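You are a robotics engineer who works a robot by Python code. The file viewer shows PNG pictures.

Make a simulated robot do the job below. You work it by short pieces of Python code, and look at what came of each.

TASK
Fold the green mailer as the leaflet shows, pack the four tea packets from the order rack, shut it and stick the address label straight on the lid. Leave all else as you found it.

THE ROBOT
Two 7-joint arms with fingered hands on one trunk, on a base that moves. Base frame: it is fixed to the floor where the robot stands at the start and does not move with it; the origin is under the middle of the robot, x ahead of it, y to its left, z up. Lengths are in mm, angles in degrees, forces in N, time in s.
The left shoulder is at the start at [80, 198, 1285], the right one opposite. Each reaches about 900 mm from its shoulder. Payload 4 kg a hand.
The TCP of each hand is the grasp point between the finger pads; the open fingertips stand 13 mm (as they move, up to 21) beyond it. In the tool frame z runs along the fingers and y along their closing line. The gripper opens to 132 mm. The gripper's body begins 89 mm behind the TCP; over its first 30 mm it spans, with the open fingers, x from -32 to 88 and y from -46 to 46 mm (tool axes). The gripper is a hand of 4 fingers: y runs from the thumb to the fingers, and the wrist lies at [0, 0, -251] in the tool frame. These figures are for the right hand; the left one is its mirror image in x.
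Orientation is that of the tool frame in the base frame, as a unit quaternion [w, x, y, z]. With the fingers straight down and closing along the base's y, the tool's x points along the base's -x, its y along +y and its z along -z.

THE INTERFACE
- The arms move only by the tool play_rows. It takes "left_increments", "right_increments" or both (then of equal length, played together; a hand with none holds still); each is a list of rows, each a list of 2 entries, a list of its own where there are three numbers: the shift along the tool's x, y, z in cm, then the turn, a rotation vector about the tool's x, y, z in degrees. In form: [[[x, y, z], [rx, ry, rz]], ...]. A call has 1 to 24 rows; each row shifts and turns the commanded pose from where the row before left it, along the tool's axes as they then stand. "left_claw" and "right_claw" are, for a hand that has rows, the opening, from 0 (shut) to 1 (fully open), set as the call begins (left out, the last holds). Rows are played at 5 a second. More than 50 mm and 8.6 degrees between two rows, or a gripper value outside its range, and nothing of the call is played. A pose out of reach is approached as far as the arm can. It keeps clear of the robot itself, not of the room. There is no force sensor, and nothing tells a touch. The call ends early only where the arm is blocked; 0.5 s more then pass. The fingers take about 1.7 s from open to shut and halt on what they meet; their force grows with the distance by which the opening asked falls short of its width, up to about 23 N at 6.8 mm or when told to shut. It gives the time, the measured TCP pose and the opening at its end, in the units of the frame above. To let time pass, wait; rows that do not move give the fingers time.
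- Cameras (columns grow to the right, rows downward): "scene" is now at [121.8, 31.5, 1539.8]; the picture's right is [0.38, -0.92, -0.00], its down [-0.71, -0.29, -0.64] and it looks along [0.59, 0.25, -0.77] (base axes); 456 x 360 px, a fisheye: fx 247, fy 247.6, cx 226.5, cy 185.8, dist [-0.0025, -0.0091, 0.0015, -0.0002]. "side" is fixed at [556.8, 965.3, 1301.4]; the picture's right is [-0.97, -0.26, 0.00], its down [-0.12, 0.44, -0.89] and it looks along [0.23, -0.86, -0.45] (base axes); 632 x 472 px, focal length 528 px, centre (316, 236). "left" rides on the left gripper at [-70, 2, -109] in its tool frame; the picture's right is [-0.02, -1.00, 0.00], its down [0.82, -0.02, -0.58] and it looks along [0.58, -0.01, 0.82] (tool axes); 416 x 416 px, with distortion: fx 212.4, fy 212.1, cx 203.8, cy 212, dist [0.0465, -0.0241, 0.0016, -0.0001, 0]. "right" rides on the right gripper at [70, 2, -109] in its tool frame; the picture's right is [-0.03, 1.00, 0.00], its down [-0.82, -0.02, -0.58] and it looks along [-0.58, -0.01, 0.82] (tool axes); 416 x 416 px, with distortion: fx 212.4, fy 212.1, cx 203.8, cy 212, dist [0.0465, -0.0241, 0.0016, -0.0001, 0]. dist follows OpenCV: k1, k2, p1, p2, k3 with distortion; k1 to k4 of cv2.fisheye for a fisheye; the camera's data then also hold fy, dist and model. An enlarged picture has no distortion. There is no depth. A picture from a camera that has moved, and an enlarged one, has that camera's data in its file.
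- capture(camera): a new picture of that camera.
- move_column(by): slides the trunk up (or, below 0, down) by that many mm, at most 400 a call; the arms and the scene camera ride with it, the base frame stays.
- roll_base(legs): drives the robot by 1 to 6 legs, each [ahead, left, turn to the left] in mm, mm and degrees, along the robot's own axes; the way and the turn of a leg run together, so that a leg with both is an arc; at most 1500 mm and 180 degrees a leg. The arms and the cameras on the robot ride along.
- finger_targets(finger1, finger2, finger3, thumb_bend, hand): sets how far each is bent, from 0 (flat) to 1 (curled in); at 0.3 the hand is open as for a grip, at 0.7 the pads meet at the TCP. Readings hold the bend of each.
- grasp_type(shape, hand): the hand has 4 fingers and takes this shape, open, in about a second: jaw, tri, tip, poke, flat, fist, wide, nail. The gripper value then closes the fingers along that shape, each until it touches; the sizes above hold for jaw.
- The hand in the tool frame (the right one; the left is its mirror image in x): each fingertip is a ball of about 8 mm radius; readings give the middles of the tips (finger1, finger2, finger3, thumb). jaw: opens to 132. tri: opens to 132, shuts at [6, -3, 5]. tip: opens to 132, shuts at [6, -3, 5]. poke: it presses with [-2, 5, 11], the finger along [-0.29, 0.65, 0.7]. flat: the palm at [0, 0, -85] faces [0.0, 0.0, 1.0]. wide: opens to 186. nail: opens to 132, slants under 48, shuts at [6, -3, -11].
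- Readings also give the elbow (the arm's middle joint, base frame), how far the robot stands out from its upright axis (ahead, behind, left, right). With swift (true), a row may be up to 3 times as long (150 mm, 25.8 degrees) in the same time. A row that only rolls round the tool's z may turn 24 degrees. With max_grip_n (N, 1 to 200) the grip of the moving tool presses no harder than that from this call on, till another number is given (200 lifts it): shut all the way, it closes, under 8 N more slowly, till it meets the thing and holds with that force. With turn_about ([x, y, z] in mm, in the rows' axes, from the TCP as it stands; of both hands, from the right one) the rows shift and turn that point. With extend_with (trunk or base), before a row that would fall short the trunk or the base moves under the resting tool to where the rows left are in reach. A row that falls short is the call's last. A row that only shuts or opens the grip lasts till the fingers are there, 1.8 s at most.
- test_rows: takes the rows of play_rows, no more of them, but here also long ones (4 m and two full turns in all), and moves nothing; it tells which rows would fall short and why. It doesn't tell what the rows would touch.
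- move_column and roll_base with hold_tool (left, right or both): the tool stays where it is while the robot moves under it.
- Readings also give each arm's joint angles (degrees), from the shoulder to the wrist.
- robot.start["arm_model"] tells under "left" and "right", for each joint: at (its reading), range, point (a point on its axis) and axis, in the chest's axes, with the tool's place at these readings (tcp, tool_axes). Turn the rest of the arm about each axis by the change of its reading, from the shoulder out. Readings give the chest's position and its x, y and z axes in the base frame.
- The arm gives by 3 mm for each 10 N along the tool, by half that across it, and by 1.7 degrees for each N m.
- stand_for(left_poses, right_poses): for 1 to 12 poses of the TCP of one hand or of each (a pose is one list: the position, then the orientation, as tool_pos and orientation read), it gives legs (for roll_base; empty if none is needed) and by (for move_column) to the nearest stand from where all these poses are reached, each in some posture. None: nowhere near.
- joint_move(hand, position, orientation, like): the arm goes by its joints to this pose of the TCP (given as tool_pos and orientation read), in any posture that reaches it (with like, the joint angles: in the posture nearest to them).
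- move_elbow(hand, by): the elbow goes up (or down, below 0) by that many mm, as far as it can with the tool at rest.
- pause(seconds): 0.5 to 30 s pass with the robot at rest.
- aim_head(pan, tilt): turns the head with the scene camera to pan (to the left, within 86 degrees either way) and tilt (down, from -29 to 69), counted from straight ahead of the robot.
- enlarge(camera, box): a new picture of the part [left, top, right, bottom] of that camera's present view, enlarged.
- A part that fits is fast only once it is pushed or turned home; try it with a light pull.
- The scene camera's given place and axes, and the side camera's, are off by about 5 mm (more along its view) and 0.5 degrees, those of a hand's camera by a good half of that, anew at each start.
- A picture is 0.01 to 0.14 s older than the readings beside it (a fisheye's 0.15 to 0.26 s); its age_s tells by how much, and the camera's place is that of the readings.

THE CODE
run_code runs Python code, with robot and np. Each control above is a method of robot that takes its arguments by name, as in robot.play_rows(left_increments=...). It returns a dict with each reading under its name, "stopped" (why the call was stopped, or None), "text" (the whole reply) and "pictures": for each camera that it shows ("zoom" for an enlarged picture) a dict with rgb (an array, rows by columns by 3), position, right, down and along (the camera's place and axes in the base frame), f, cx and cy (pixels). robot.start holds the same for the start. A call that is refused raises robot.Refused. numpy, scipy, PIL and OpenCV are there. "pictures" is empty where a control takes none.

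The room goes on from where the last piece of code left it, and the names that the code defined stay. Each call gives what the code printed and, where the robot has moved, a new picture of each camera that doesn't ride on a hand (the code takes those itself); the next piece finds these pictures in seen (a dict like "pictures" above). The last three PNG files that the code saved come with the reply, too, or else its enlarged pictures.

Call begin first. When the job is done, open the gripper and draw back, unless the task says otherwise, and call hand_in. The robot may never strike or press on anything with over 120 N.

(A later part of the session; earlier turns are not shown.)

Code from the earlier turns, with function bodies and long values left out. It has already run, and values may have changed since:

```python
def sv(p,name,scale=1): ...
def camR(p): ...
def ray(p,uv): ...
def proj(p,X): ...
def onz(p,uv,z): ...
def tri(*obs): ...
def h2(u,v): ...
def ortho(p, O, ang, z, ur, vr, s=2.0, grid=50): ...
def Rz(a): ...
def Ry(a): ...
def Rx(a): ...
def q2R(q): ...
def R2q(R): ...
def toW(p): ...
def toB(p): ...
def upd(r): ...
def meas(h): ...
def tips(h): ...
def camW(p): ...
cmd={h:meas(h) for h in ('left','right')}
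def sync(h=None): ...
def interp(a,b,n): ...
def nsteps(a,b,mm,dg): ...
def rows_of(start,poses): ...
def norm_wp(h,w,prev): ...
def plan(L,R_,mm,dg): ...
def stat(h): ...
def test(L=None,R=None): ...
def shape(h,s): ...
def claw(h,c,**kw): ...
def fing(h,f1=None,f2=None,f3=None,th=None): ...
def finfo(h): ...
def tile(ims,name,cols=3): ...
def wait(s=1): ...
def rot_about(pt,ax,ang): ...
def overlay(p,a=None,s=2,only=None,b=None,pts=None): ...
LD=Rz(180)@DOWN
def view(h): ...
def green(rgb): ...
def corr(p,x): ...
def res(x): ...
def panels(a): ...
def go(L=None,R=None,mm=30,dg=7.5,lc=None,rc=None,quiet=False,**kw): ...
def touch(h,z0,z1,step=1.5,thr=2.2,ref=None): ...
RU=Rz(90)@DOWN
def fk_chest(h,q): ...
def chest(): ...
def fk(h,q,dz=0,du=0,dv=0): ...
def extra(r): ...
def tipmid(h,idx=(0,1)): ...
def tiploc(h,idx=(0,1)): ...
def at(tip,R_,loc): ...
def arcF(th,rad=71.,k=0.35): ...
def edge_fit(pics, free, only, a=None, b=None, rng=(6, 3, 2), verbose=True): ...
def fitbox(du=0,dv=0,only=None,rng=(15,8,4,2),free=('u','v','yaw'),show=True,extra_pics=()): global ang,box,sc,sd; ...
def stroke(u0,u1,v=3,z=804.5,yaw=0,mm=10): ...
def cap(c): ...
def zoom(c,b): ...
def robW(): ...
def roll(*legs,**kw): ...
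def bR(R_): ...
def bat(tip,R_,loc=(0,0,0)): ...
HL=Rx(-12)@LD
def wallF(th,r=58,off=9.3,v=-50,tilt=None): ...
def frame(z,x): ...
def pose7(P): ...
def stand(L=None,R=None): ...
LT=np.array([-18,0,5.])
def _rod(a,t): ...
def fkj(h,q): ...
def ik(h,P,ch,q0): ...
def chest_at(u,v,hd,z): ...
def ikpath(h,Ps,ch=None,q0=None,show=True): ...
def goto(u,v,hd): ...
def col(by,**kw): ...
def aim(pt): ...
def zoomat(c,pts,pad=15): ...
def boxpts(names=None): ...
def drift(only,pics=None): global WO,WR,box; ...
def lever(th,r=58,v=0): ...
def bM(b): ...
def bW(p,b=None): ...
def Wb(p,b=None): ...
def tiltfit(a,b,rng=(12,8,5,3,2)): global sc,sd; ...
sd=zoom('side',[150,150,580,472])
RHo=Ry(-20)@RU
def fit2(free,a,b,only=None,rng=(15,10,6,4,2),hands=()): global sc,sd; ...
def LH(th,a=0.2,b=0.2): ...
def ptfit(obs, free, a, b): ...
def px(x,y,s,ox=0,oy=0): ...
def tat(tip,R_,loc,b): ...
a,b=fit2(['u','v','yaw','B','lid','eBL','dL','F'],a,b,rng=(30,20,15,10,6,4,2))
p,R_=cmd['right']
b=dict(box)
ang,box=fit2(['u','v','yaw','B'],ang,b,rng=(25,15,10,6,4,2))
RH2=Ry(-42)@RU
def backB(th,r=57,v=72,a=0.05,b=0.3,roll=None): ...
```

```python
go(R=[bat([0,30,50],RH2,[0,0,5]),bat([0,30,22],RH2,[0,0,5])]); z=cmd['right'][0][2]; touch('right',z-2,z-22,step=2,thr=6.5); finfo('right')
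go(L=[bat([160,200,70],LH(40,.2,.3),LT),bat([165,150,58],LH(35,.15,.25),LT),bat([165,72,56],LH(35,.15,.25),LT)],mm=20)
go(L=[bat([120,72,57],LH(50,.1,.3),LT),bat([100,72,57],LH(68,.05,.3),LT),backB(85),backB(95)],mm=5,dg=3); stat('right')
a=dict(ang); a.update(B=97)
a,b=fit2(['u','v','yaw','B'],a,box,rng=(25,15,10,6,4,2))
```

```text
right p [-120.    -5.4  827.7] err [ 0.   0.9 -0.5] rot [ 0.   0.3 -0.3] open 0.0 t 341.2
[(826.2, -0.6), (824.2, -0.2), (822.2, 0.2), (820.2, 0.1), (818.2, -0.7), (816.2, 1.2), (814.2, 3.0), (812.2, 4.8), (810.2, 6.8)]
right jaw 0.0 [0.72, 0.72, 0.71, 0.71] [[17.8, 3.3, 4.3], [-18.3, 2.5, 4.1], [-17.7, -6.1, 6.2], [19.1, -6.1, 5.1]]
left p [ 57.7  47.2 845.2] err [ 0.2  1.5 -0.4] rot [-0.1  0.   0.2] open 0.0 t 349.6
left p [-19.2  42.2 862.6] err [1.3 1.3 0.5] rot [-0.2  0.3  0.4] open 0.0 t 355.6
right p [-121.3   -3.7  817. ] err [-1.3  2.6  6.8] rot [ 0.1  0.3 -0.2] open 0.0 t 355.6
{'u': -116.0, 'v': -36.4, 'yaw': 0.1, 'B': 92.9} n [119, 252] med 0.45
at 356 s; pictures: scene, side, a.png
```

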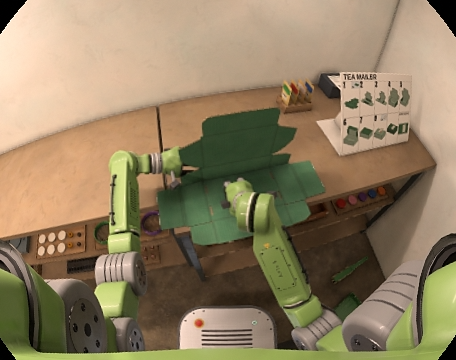

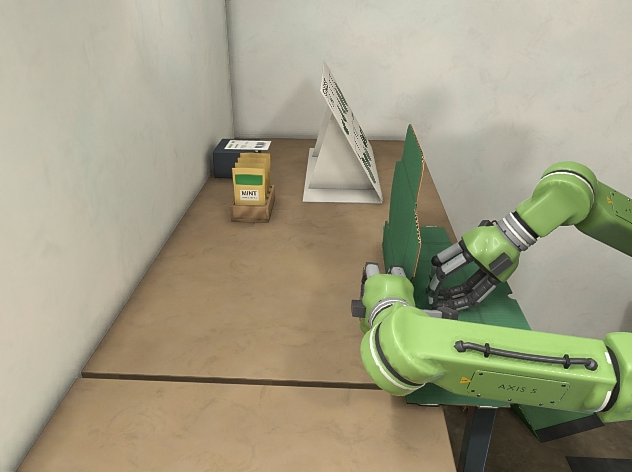

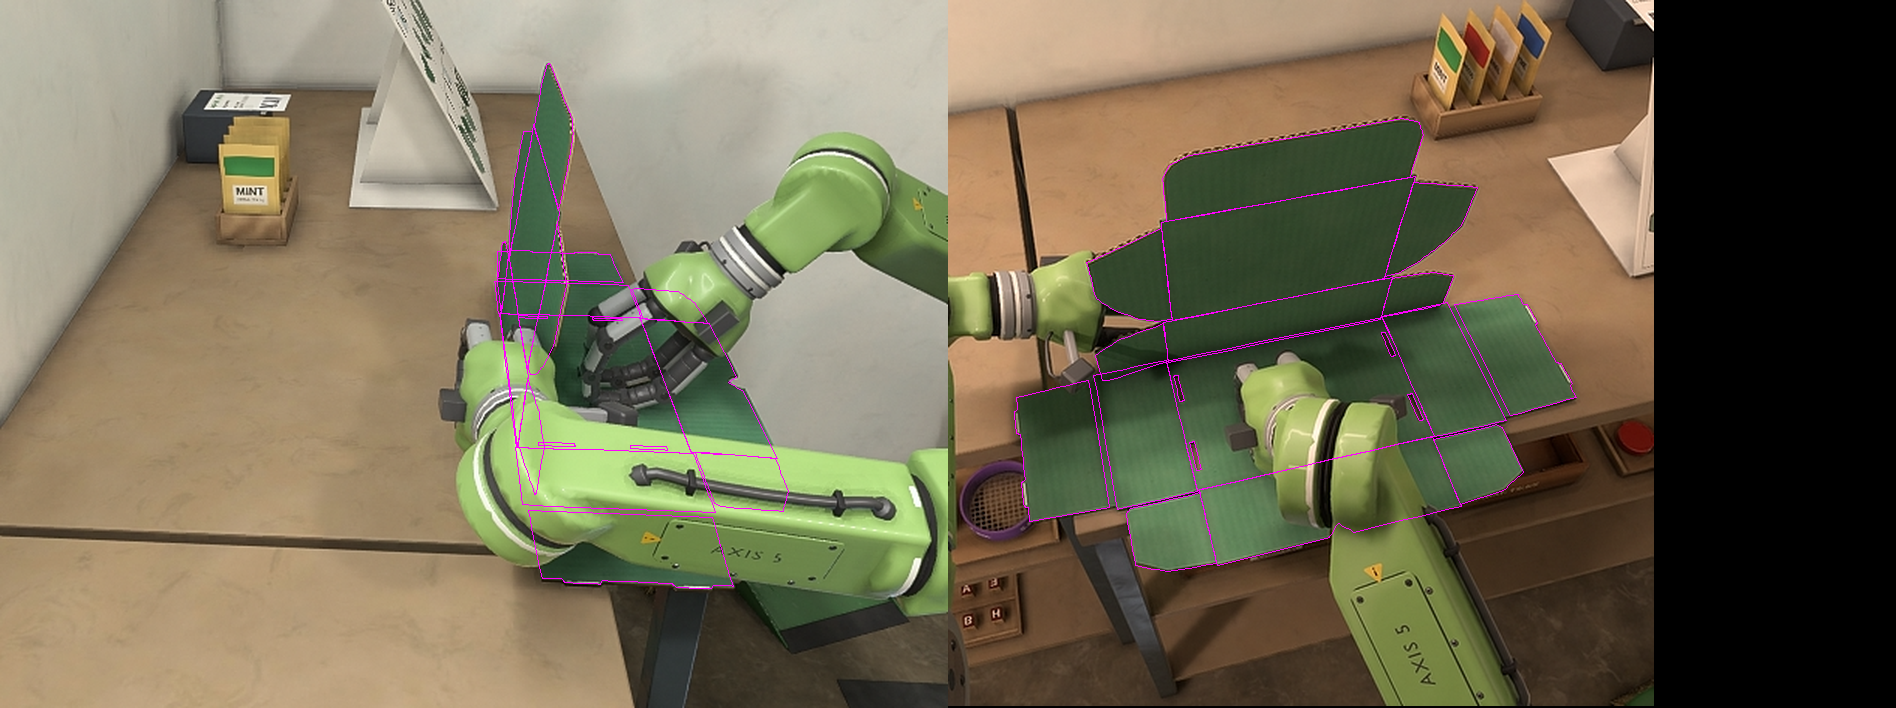

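```python
go(L=[backB(t,roll=min(t,112)) for t in (100,110,120,127)],mm=4,dg=3); stat('right')
a.update(B=125); a,b=fit2(['u','v','yaw','B','lid'],a,box,rng=(20,15,10,6,4,2)); i1=overlay(sd,a,b=b,s=1.3)
wait(2)
go(L=[backB(t,roll=min(t,112)) for t in (110,90,70)]+[bat([125,72,57],LH(60,.1,.3),LT)],mm=10)
a.update(B=80); a,b=fit2(['u','v','yaw','B','lid'],a,b,rng=(40,30,20,15,10,6,4,2)); i1.save('b.png')
```

```text
left p [-52.   41.6 862.8] err [1.1 2.1 1.6] rot [ 0.1 -0.4 -0.2] open 0.0 t 358.1
right p [-121.4   -3.6  817.3] err [-1.3  2.7  7.1] rot [ 0.1  0.3 -0.2] open 0.0 t 358.1
{'u': -116.3, 'v': -36.4, 'yaw': 0.1, 'B': 113.8, 'lid': 10.1} n [55, 243] med 0.53
left p [ 24.3  46.3 853.4] err [0.9 1.8 0.5] rot [-0.2  0.2  0. ] open 0.0 t 362.8
{'u': -116.0, 'v': -36.1, 'yaw': 0.2, 'B': 86.7, 'lid': 2.3} n [148, 266] med 0.49
at 363 s; pictures: scene, side, a.png, b.png
```

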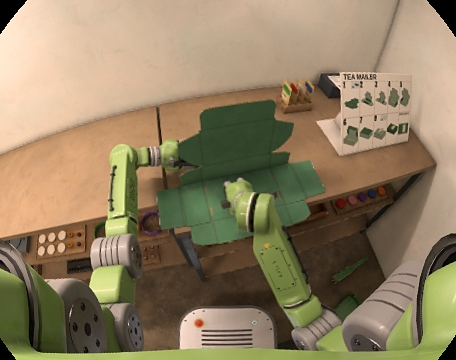

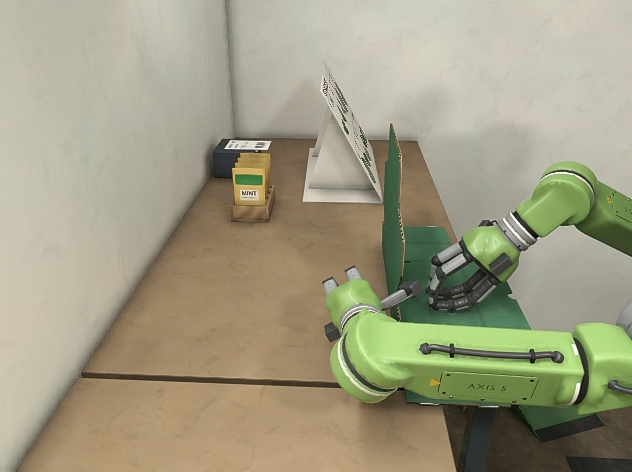

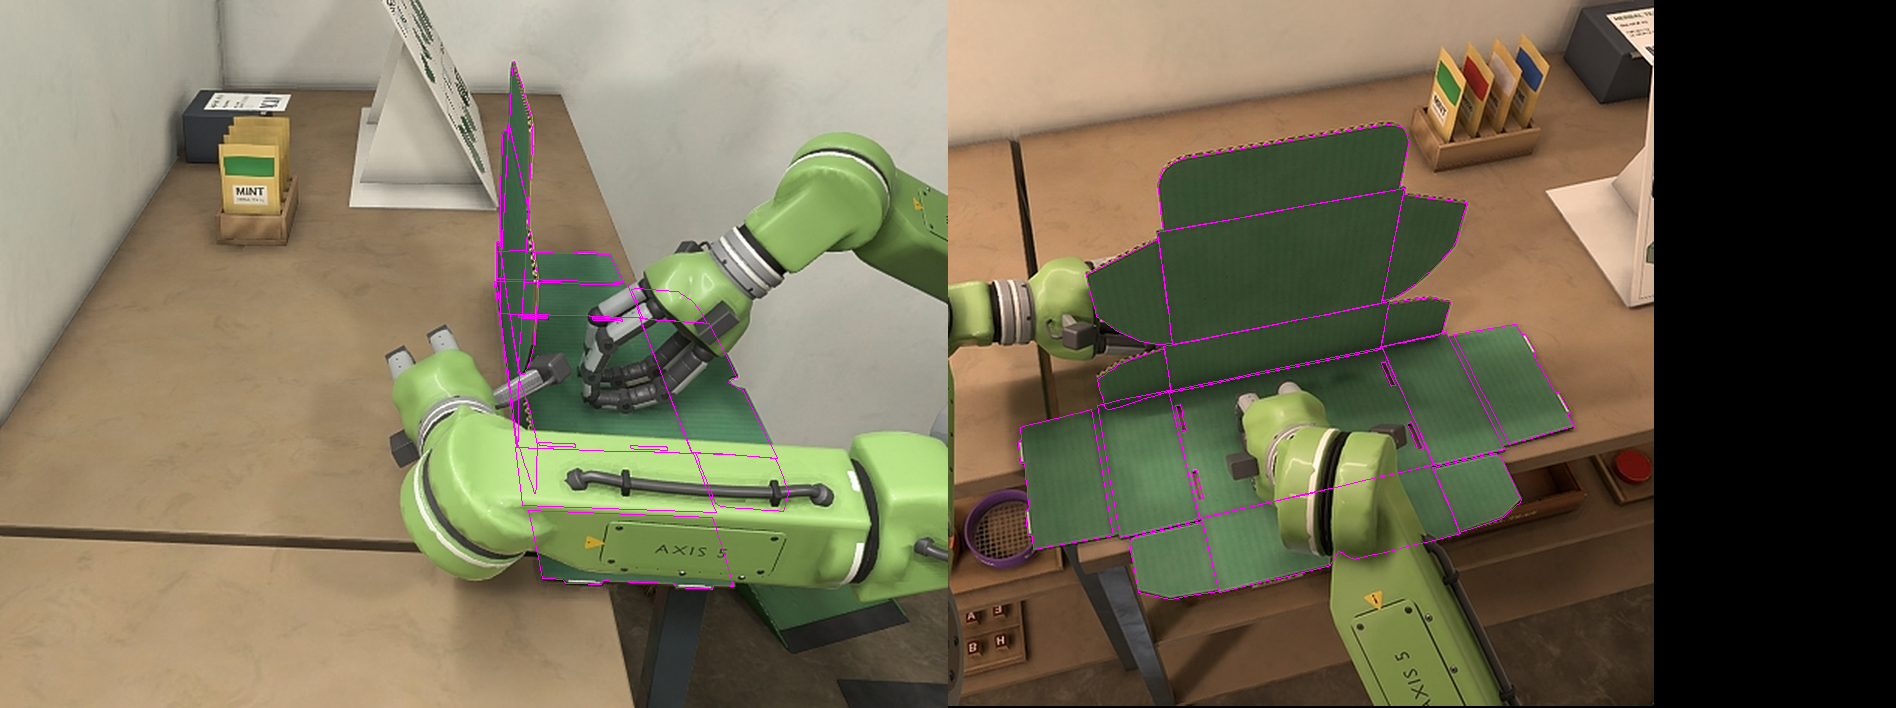

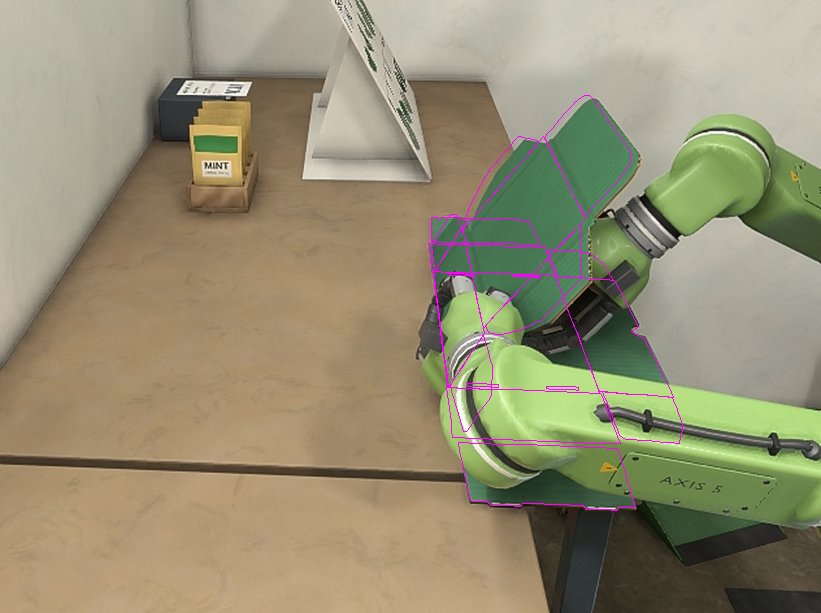

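```python
wait(10); a,b=fit2(['u','v','yaw','B','lid','eBL','eBR','dL','dR'],a,b,rng=(8,4,2))
wait(10); a,b=fit2(['u','v','yaw','B','lid','eBL','eBR','dL','dR'],a,b,rng=(8,4,2))
```

```text
{'u': -116.0, 'v': -36.2, 'yaw': 0.1, 'B': 87.1, 'lid': 1.9, 'eBL': 5.4, 'eBR': -0.5, 'dL': 3.8, 'dR': -0.7} n [148, 265] med 0.46
{'u': -116.0, 'v': -36.2, 'yaw': 0.1, 'B': 87.2, 'lid': 1.7, 'eBL': 5.3, 'eBR': -0.5, 'dL': 3.5, 'dR': -0.8} n [147, 266] med 0.42
at 383 s; pictures: scene, side, a.png
```

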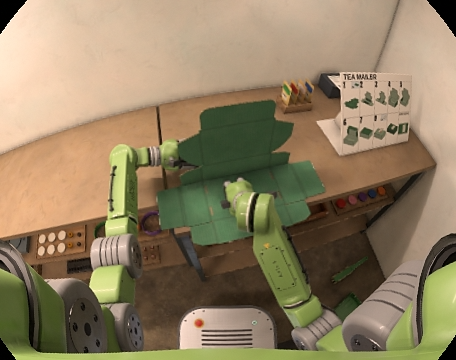

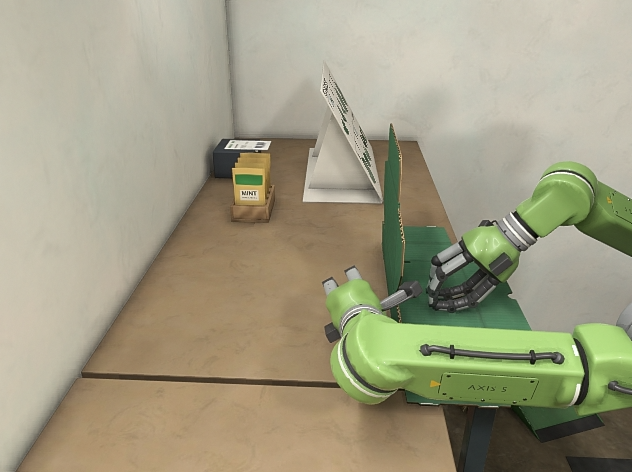

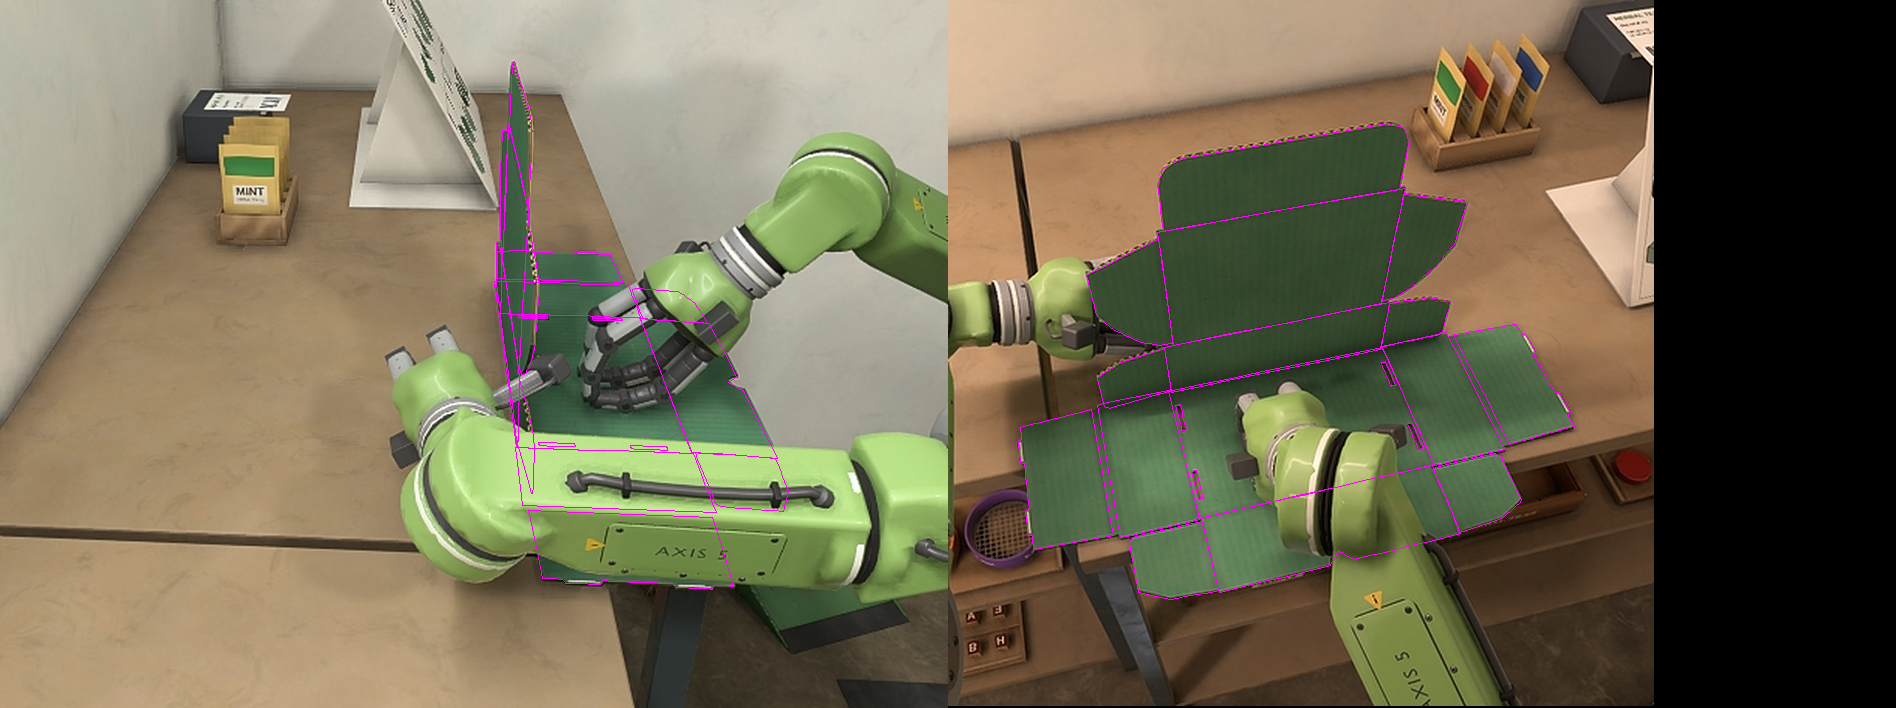

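```python
ang=dict(a); box=dict(b)
go(L=[bat([130,210,95],LH(50,.15,.3),LT)],mm=20); sync('left')
go(R=[(cmd['right'][0]+[0,0,25],None)],mm=8); sync('right')
go(R=[bat([-20,-40,110],Ry(-30)@RU)])
go(L=[bat([60,260,170],frame([.2,-1,-1],[0.6,0,-1]),LT),([-110,260,990],Rx(-20)@LD)])
col(85)
goto(-665,-30,0); aim([-90,-36,830]); wait(0.5)
FL2=['IL','IR','F','eFL','eFR','tuck','dL','dR']
drift(FL2); ang,box=fit2(['u','v','yaw','B','lid'],ang,box,rng=(6,4,2)); print(meas('left')[0],meas('right')[0])
```

```text
left p [ 26.3 187.  888.5] err [-0.1  2.9  0.1] rot [ 0.  -0.1  0.3] open 0.0 t 384.9
right p [-122.4   -5.2  833.9] err [-2.3  1.1 -1.3] rot [ 0.1  0.3 -0.2] open 0.0 t 386.0
right p [-133.9  -75.4  913. ] err [2.1 0.8 0.5] rot [ 0.3 -0.4  0. ] open 0.0 t 387.3
NOTE ['left hand out of reach, approached as far as the arm can: row 7 (row 7: joint 3, 6 at its end (1 is at the shoulder); short by 5.0 mm and 3.0 degrees)']
left p [-62.3 244.2 970.1] err [ 47.7 -15.8 -19.9] rot [-19.7  17.3  36.7] open 0.0 t 389.2
Traceback (most recent call last):
  File "code64", line 6, in <module>
    go(L=[bat([60,260,170],frame([.2,-1,-1],[0.6,0,-1]),LT),([-110,260,990],Rx(-20)@LD)])
    ~~^^^^^^^^^^^^^^^^^^^^^^^^^^^^^^^^^^^^^^^^^^^^^^^^^^^^^^^^^^^^^^^^^^^^^^^^^^^^^^^^^^^
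  File "code17", line 25, in go
    raise RuntimeError('move ended early')
RuntimeError: move ended early
at 389 s; pictures: scene, side
```

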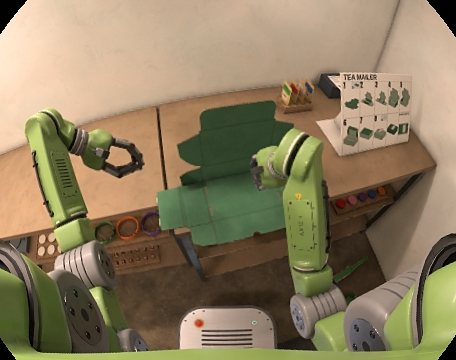

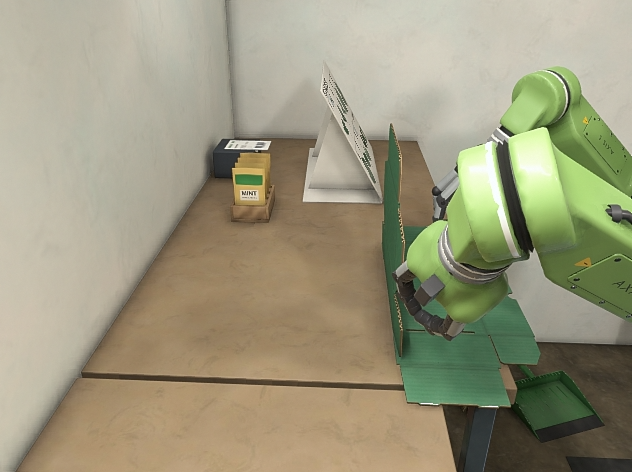

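```python
col(85); roll([-70,0,0])
goto(-665,-30,0); aim([-90,-36,830]); wait(0.5)
FL2=['IL','IR','F','eFL','eFR','tuck','dL','dR']
drift(FL2); ang,box=fit2(['u','v','yaw','B','lid'],ang,box,rng=(6,4,2)); print(meas('left')[0],meas('right')[0])
```

```text
chest [-586.8  132.5 1279.6]
robot (array([-667.8,  149.8]), np.float64(-13.070837057106266))
robot (array([-668.9,  152.2]), np.float64(0.2291629428937334))
robot (array([-666.,  -31.]), np.float64(-0.2708370571062666))
{'u': -116.0, 'v': -37.1, 'yaw': 0.2} n [153] med 0.45
{'u': -115.7, 'v': -32.8, 'yaw': 0.4} n [193] med 0.63
{'u': -115.9, 'v': -37.3, 'yaw': 0.2, 'B': 86.7, 'lid': 2.6} n [164, 212] med 0.44
[-169.1  190.9 1037.3] [-162.9 -129.9  999. ]
at 400 s; pictures: scene, side, a.png
```

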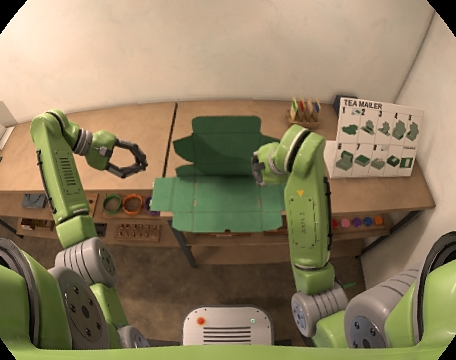

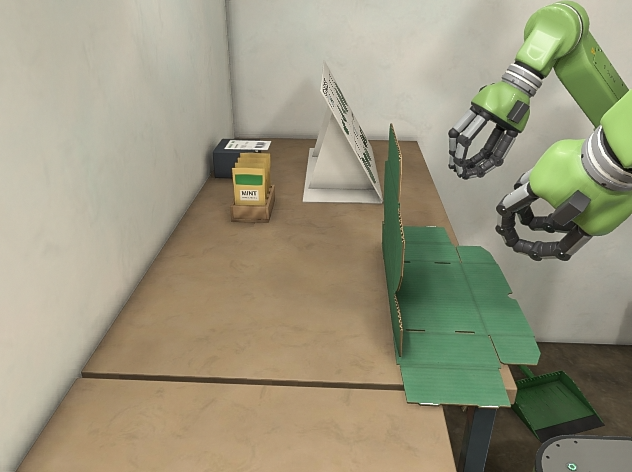

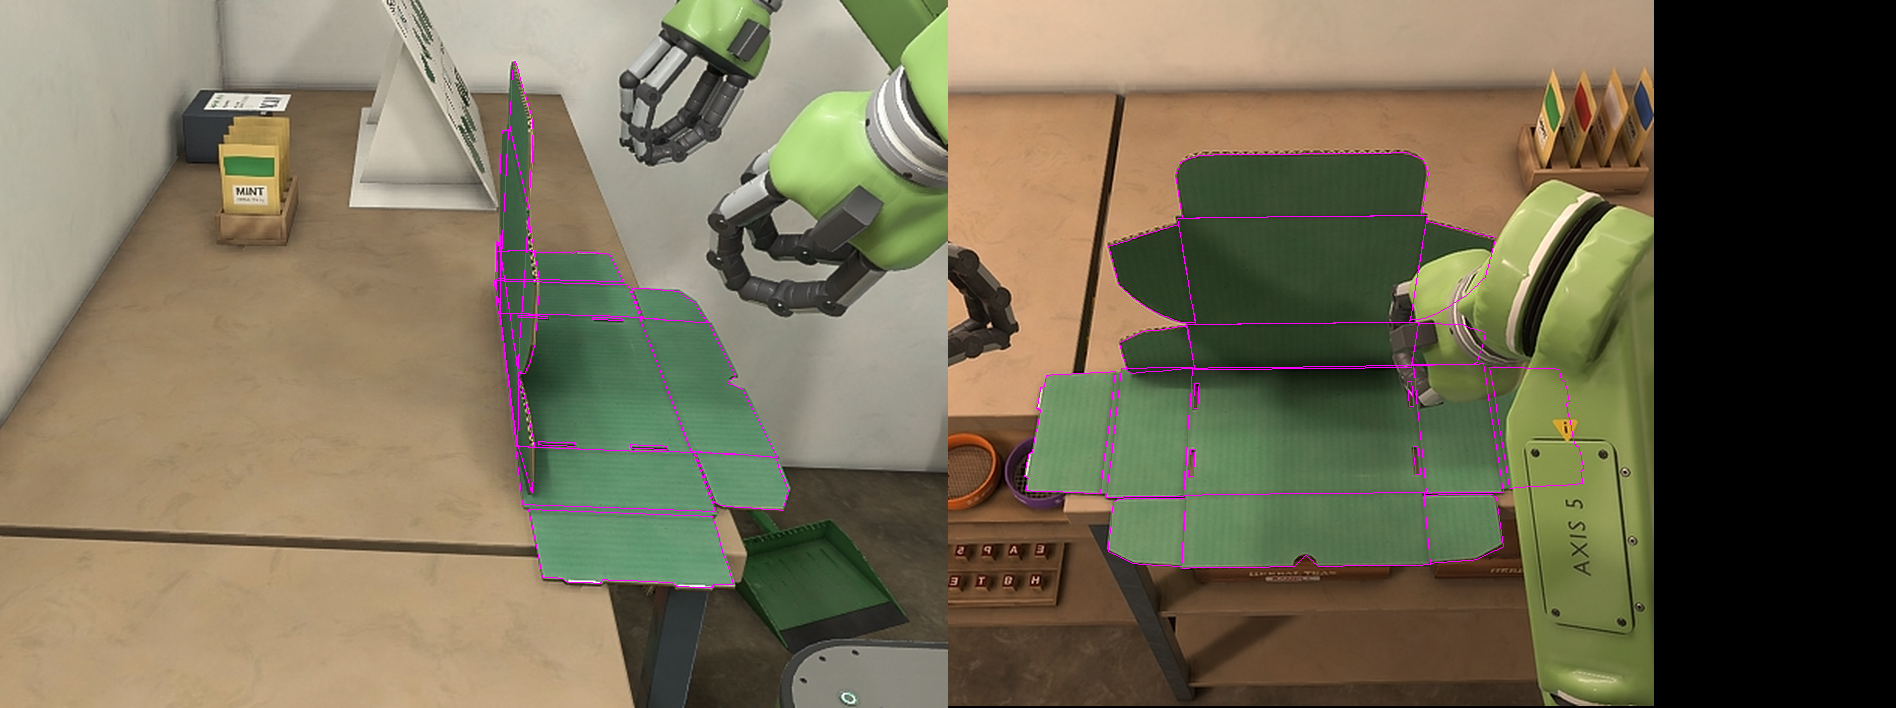

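```python
def gosafe(L=None,R=None,**kw):
    P=plan(L,R,60,20)
    if len(next(iter(P.values())))>24: P=plan(L,R,1000,170)
    r=robot.test_rows(**{h+'_increments':rows_of(cmd[h],P[h]) for h in P})
    if 'every row' not in r['text']: raise RuntimeError(r['text'])
    return go(L=L,R=R,**kw)
def press(h,thr=6.5,maxd=25,step=2):
    z=cmd[h][0][2]; e0=meas(h)[0][2]-z; return touch(h,z-step,z-maxd,step=step,thr=thr+e0)
gosafe(L=[bat([-20,160,160],frame([.2,-1,-1.5],[0.6,0,-1])),bat([-5,60,110],HL),bat([0,42,24],HL)]); press('left',7.5)
shape('right','nail'); claw('right',0.3); wait(2); fing('right',f3=.3,th=.3); wait(2); finfo('right'); loc=tiploc('right')
def wallF(th,r=58,off=9.3,v=-42):
    t=np.radians(th); tip=[-72.6-r*np.cos(t)-off*np.sin(t),v,-1.3+r*np.sin(t)-off*np.cos(t)]
    return bat(tip,Ry(np.interp(th,[0,90,125],[-27,-10,-6]))@RU,loc)
P=[bat([-165,-100,110],Ry(-20)@RU,loc),bat([-168,-42,30],Ry(-27)@RU,loc),bat([-168,-42,-18],Ry(-27)@RU,loc),wallF(-8)]
test(R=P+[wallF(t) for t in (30,60,90,125)])
```

```text
left p [-114.8    6.7  829.9] err [1.3 2.  3.4] rot [ 0.1 -0.3 -0. ] open 0.0 t 404.1
[(824.5, 4.2), (822.5, 2.0), (820.5, 1.4), (818.5, 2.0), (816.5, 2.4), (814.5, 3.5), (812.5, 5.2), (810.5, 7.0), (808.5, 9.1), (806.5, 11.0)]
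right fingers 90.1 [0.62, 0.62, 0.38, 0.33] [[18.0, 28.2, -10.7], [-18.5, 28.6, -11.2], [-18.4, -61.2, 7.0], [18.1, -75.7, 3.5]]
every row is in reach
right fingertips at the last pose, as now bent (base frame): [[531.0, 105.0, 854.0], [523.0, 140.0, 854.0], [612.0, 160.0, 845.0], [634.0, 128.0, 850.0]]
at 419 s; pictures: scene, side
```

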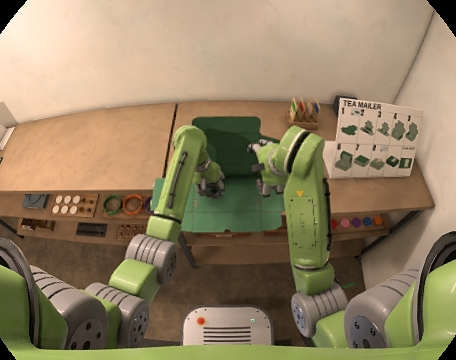

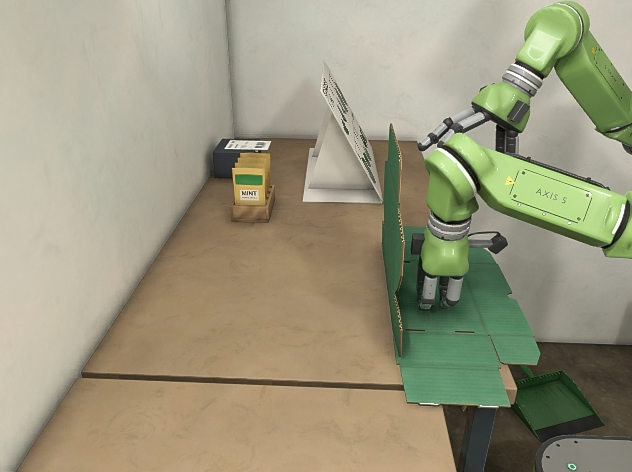

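```python
go(L=[(cmd['left'][0]+[0,0,1.5],None)]); wait(1.5); finfo('right')
go(R=P[:3]); go(R=P[3:],mm=10); print(Wb(tips('right')))
go(R=[wallF(t) for t in range(0,91,6)],mm=8); finfo('right'); stat('left')
ang['F']=85
ang,box=fit2(['u','v','yaw','F'],ang,box,rng=(15,10,6,4,2),hands=['right']); print(Wb(tips('right')))
```

```text
left p [-114.3    6.4  817.5] err [1.7 1.7 9.5] rot [ 0.1 -0.2 -0. ] open 0.0 t 419.5
right fingers 90.7 [0.62, 0.62, 0.3, 0.32] [[18.0, 28.2, -10.7], [-18.5, 28.6, -11.2], [-18.0, -74.4, 5.8], [18.0, -76.5, 3.6]]
right p [-253.8  -81.1  787.3] err [-0.3 -1.1 -0.3] rot [-0.2 -0.1 -0.1] open 90.8 t 423.5
right p [-213.9  -82.9  786.9] err [ 0.3 -3.1 -0.2] rot [-0.  -0.1  0.1] open 90.8 t 424.7
[[-128.1  -63.4  -18.9]
 [-128.8  -26.9  -18.7]
 [ -29.3  -27.1   13.1]
 [ -28.4  -63.1   16. ]]
right p [-168.   -82.1  853.9] err [-0.1 -2.4  0.6] rot [-0.1 -0.4  0.1] open 93.4 t 428.4
right fingers 93.4 [0.6, 0.59, 0.3, 0.32] [[18.2, 30.9, -10.1], [-18.0, 31.8, -10.4], [-18.0, -74.4, 5.8], [18.0, -76.5, 3.6]]
left p [-113.7    5.6  816.1] err [2.3 0.9 8.1] rot [-0.2 -0.4  0.1] open 0.0 t 428.4
{'u': -113.8, 'v': -36.8, 'yaw': 0.9, 'F': 82.7} n [132, 196, 48] med 0.58
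[[-87.3 -62.2  55.8]
 [-87.9 -26.   55.9]
 [ 19.5 -27.2  59. ]
 [ 20.8 -63.2  61.6]]
at 428 s; pictures: scene, side, a.png
```

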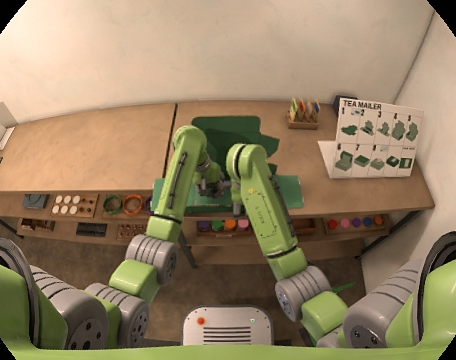

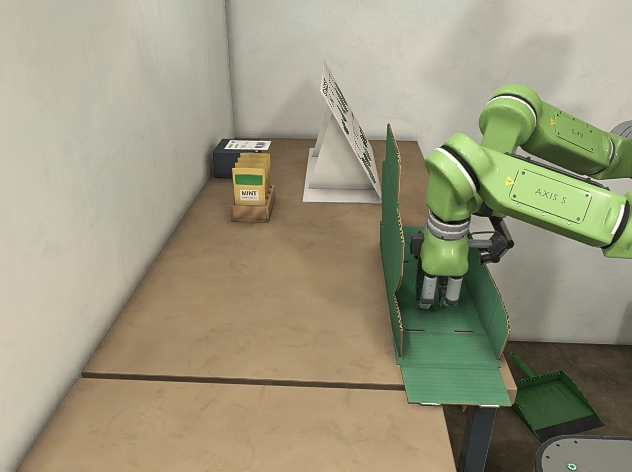

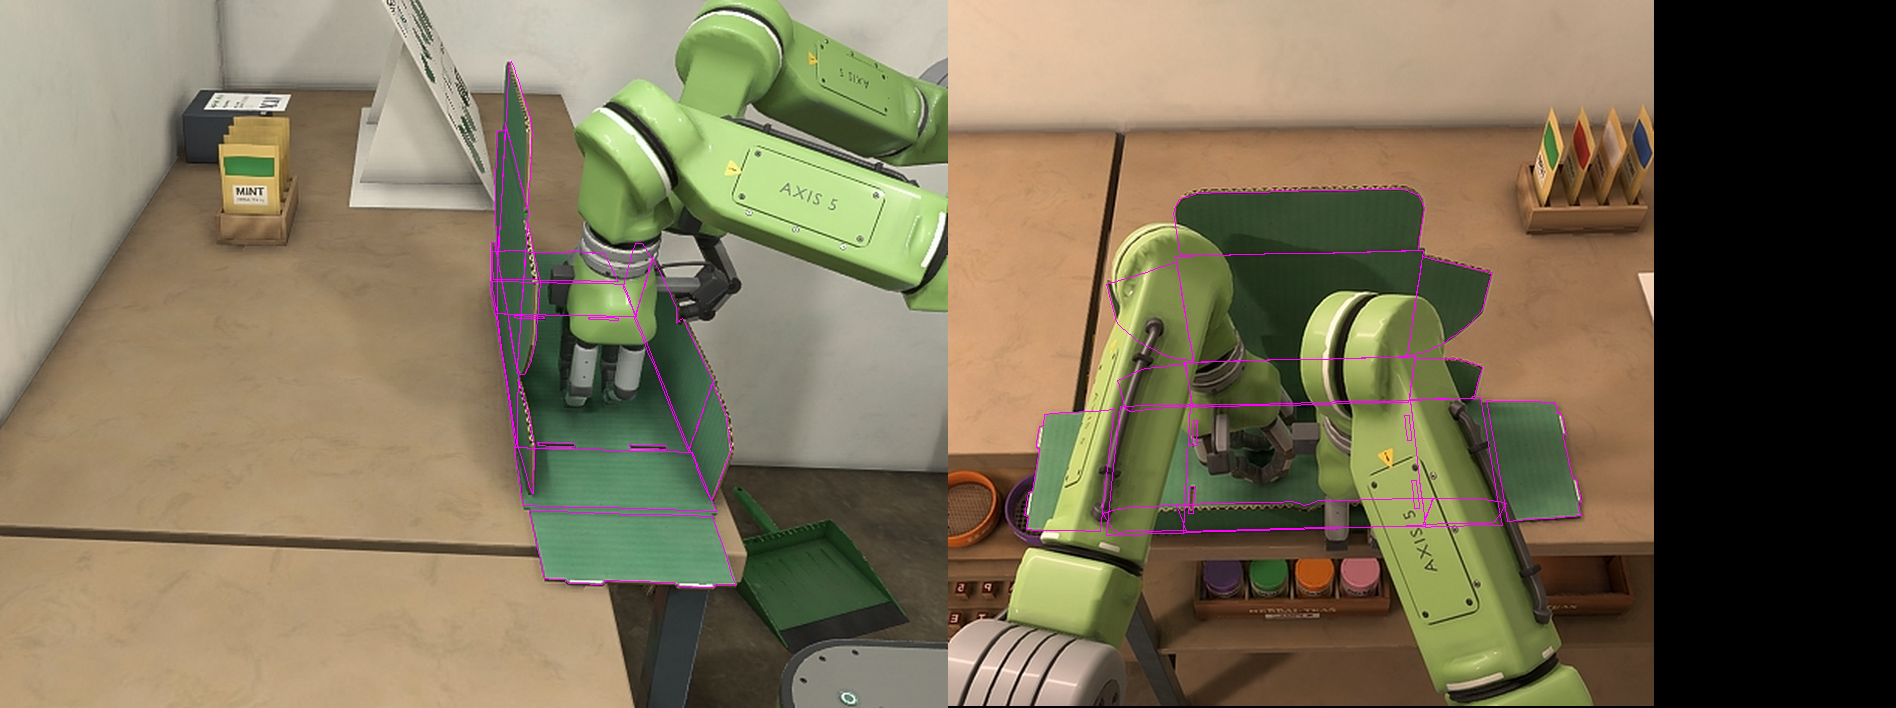

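```python
go(R=[wallF(t) for t in range(92,123,5)],mm=6); finfo('right'); stat('left')
ang['F']=117
ang,box=fit2(['u','v','yaw','F'],ang,box,rng=(10,6,4,2),hands=['right']); print(Wb(tips('right'))); i1=overlay(sd,s=1.4)
wait(1)
go(R=[wallF(t) for t in (105,90,75,65)],mm=10); wait(1)
ang['F']=87
ang,box=fit2(['u','v','yaw','F'],ang,box,rng=(15,10,6,4,2),hands=['right']); i1.save('b.png')
```

```text
right p [-134.9  -80.9  848.6] err [-1.5 -1.6  1. ] rot [ 0.2 -0.2  0.2] open 93.5 t 430.1
right fingers 93.5 [0.6, 0.59, 0.3, 0.32] [[18.2, 30.9, -10.1], [-18.0, 31.8, -10.4], [-18.0, -74.4, 5.8], [18.0, -76.5, 3.6]]
left p [-113.6    5.6  816.1] err [2.4 0.9 8.1] rot [-0.2 -0.4  0. ] open 0.0 t 430.1
{'u': -113.1, 'v': -36.3, 'yaw': 1.4, 'F': 118.4} n [146, 167, 53] med 0.94
[[-54.8 -62.1  52.5]
 [-55.5 -25.9  52.9]
 [ 51.8 -26.4  48.9]
 [ 53.5 -62.4  51.2]]
right p [-188.8  -82.4  845.2] err [-1.5 -2.1 -1.3] rot [-0.2 -0.1 -0.1] open 91.1 t 433.0
{'u': -113.0, 'v': -36.2, 'yaw': 1.4, 'F': 78.3} n [124, 177, 32] med 0.94
at 434 s; pictures: scene, side, a.png, b.png
```

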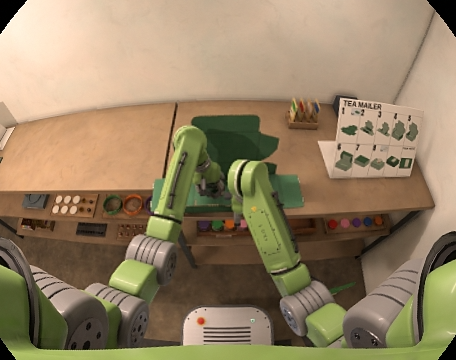

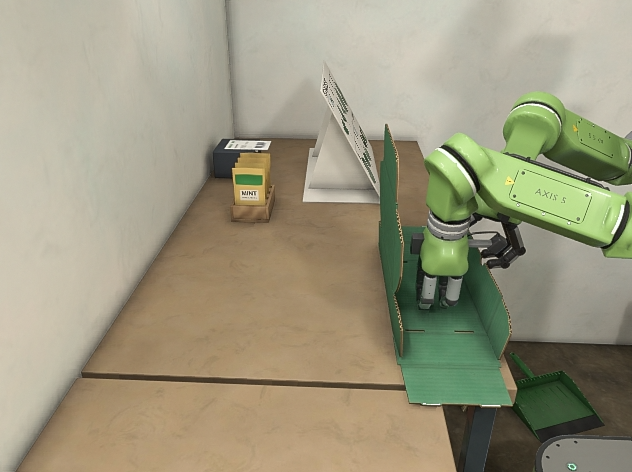

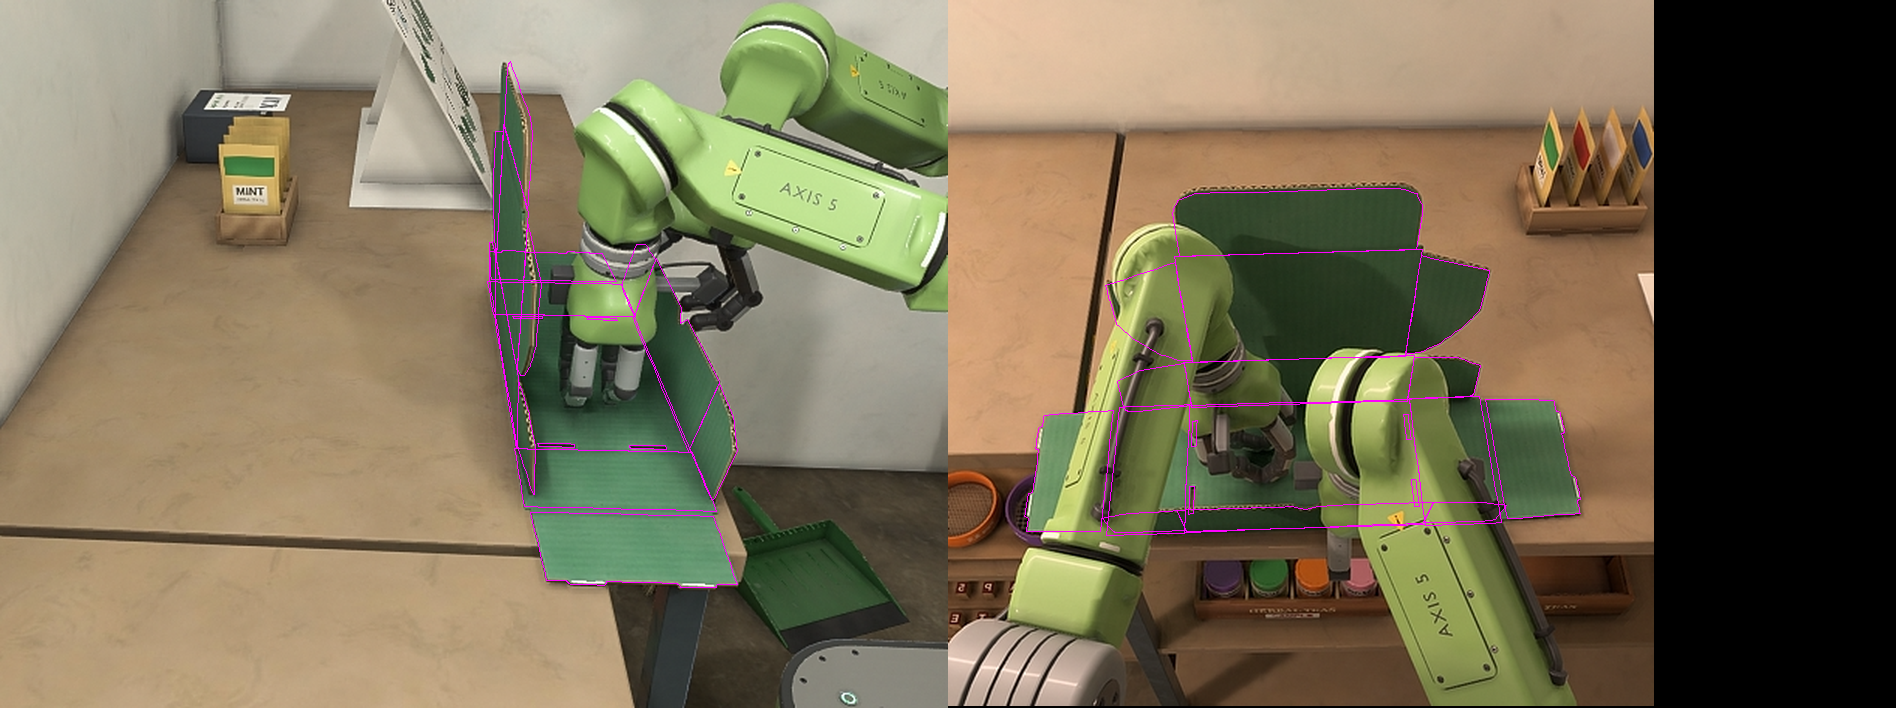

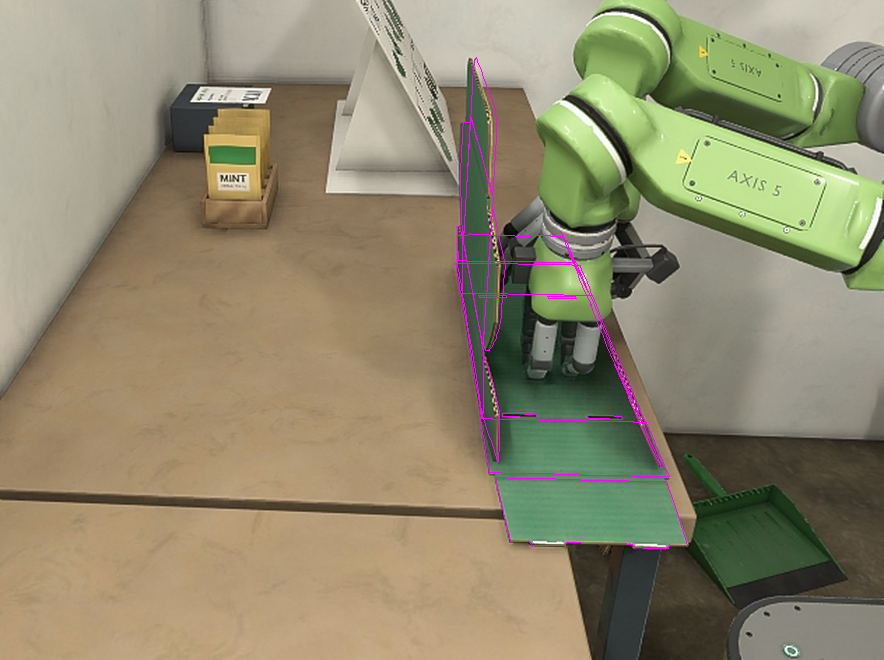

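```python
go(L=[(cmd['left'][0]+[0,0,16],None)],mm=6); sync('left')
go(L=[bat([11,40,22],HL)]); press('left',8)
fing('right',f3=.42,th=.42); wait(1.5); finfo('right')
go(R=[wallF(t) for t in (80,90,100,110,117,122,127,131,134)],mm=6); finfo('right'); T=Wb(tips('right')); print(T)
c=T[:2].mean(0); print('angle',np.degrees(np.arctan2(c[2]+1.3,-(c[0]+72.6))+np.arcsin(9.3/np.hypot(c[2]+1.3,c[0]+72.6))))
wait(1)
go(R=[wallF(t) for t in (120,105,90,75,65)],mm=10); wait(1)
ang['F']=87
ang,box=fit2(['u','v','yaw','F','B','lid'],ang,box,rng=(15,10,6,4,2),hands=['right'])
```

```text
left p [-117.4    5.3  826.6] err [-1.4  0.6  2.6] rot [ 0.1 -0.2  0.1] open 0.0 t 434.9
left p [-100.8    5.2  823.4] err [ 2.2  1.1 -1.1] rot [ 0.1  0.  -0.2] open 0.0 t 435.6
[(822.5, -1.0), (820.5, -0.9), (818.5, -1.8), (816.5, 0.4), (814.5, 2.3), (812.5, 4.1), (810.5, 6.8), (808.5, 8.7)]
right fingers 69.3 [0.62, 0.62, 0.42, 0.4] [[17.9, 28.8, -11.2], [-17.9, 27.9, -11.0], [-17.7, -54.3, 5.4], [18.2, -54.2, 5.4]]
right p [-123.3  -80.5  841.6] err [-1.7 -1.9  0.1] rot [ 0.1  0.1 -0.1] open 71.4 t 445.4
right fingers 71.4 [0.6, 0.6, 0.42, 0.41] [[17.3, 31.1, -10.2], [-17.1, 30.5, -10.1], [-17.7, -54.3, 5.4], [18.2, -54.2, 5.4]]
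[[-43.4 -61.4  46. ]
 [-42.7 -27.   46. ]
 [ 43.2 -26.5  39.3]
 [ 43.  -62.4  39.3]]
angle 131.56321638073942
right p [-188.7  -81.1  846.6] err [-1.6 -0.9  0.1] rot [ 0.  -0.2 -0.2] open 69.2 t 448.4
{'u': -112.9, 'v': -37.0, 'yaw': 1.9, 'F': 92.1, 'B': 85.3, 'lid': 3.1} n [118, 172, 88] med 0.54
at 449 s; pictures: scene, side, a.png
```

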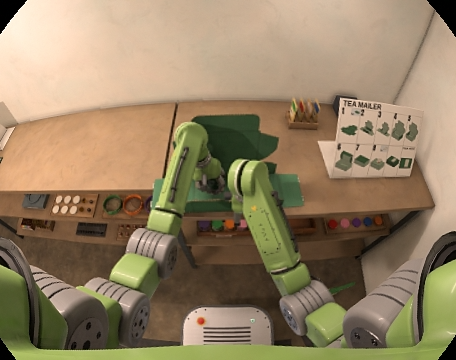

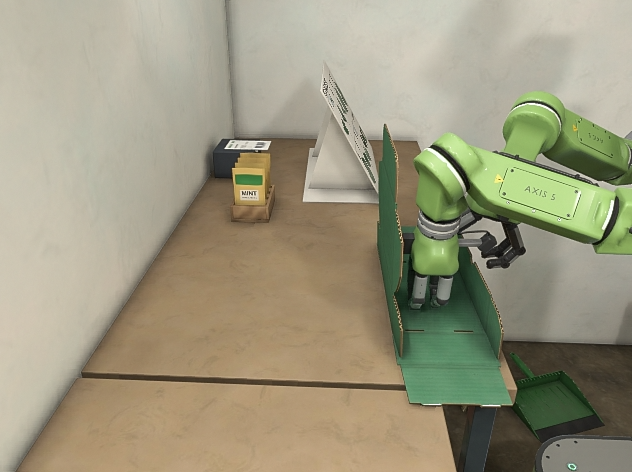

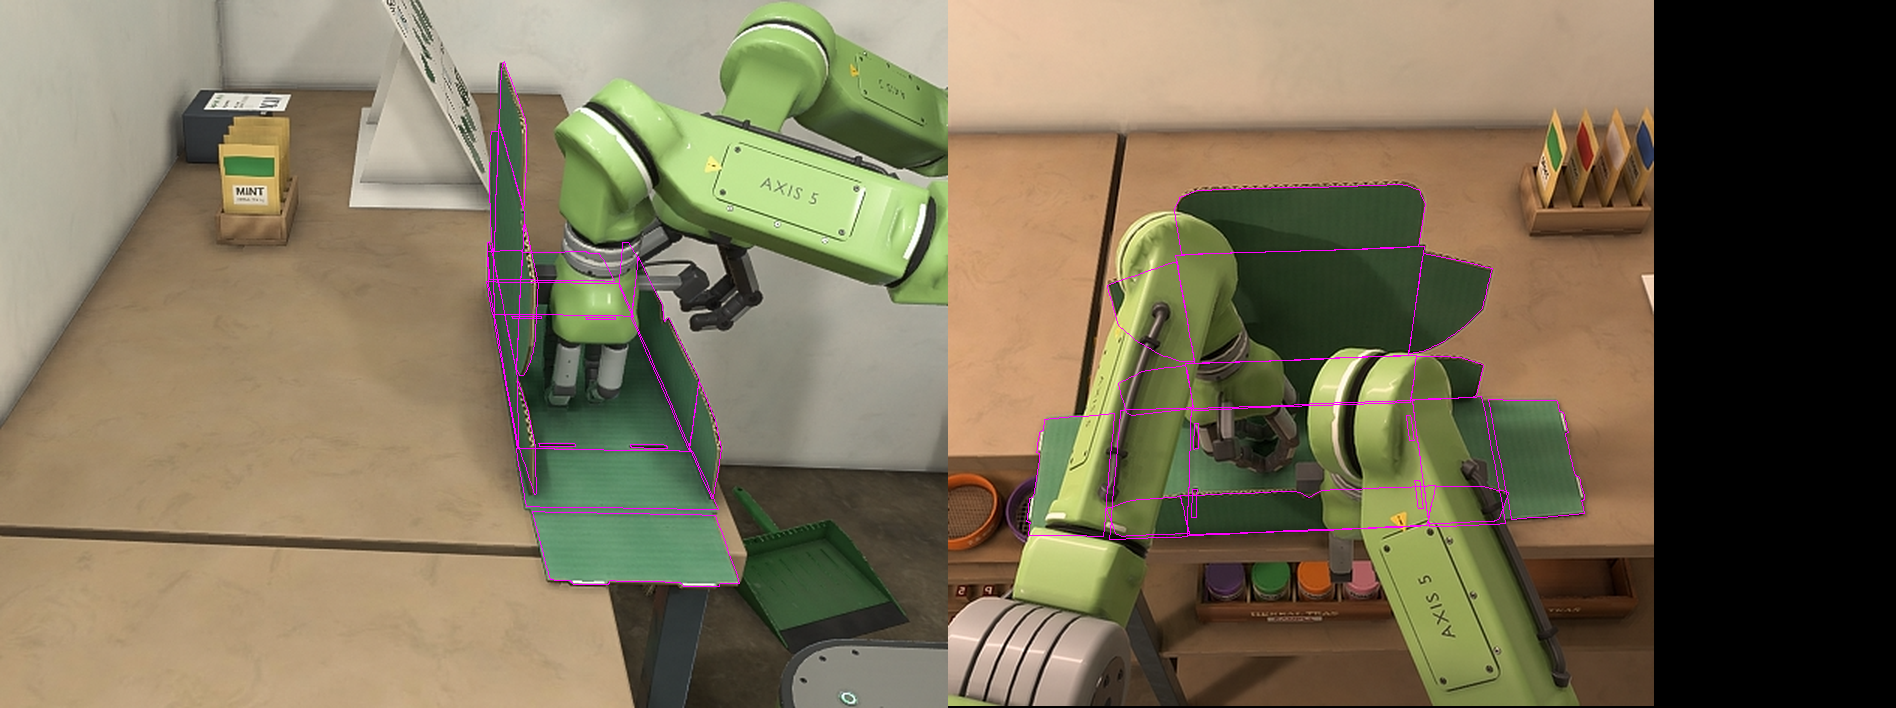

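```python
fl=tiploc('right',(2,3)); RT=Ry(-12)@RU
go(R=[bat([-50,-42,52],RT,fl)]); go(R=[bat([-68,-42,52],RT,fl)],mm=4); print(Wb(tips('right')))
go(R=[bat([-45,-42,55],RT,fl)],mm=10)
ang,box=fit2(['u','v','yaw','F','B','lid'],ang,box,rng=(8,6,4,2),hands=['right'])
```

```text
right p [-216.   -83.7  848.8] err [-0.3 -1.5  0.3] rot [ 0.2 -0.5 -0.1] open 69.2 t 450.0
right p [-234.7  -84.4  847.8] err [-1.  -1.7 -0.7] rot [ 0.  -0.2 -0.3] open 69.3 t 451.5
[[-153.1  -61.    50.3]
 [-153.   -24.5   50.2]
 [ -69.   -25.9   51.5]
 [ -69.2  -61.8   51.5]]
right p [-212.3  -83.7  851.9] err [-1.6 -1.7  0.4] rot [ 0.  -0.2 -0.3] open 69.2 t 452.6
{'u': -113.3, 'v': -36.8, 'yaw': 1.5, 'F': 82.0, 'B': 84.1, 'lid': 4.5} n [116, 177, 83] med 0.61
at 453 s; pictures: scene, side, a.png
```

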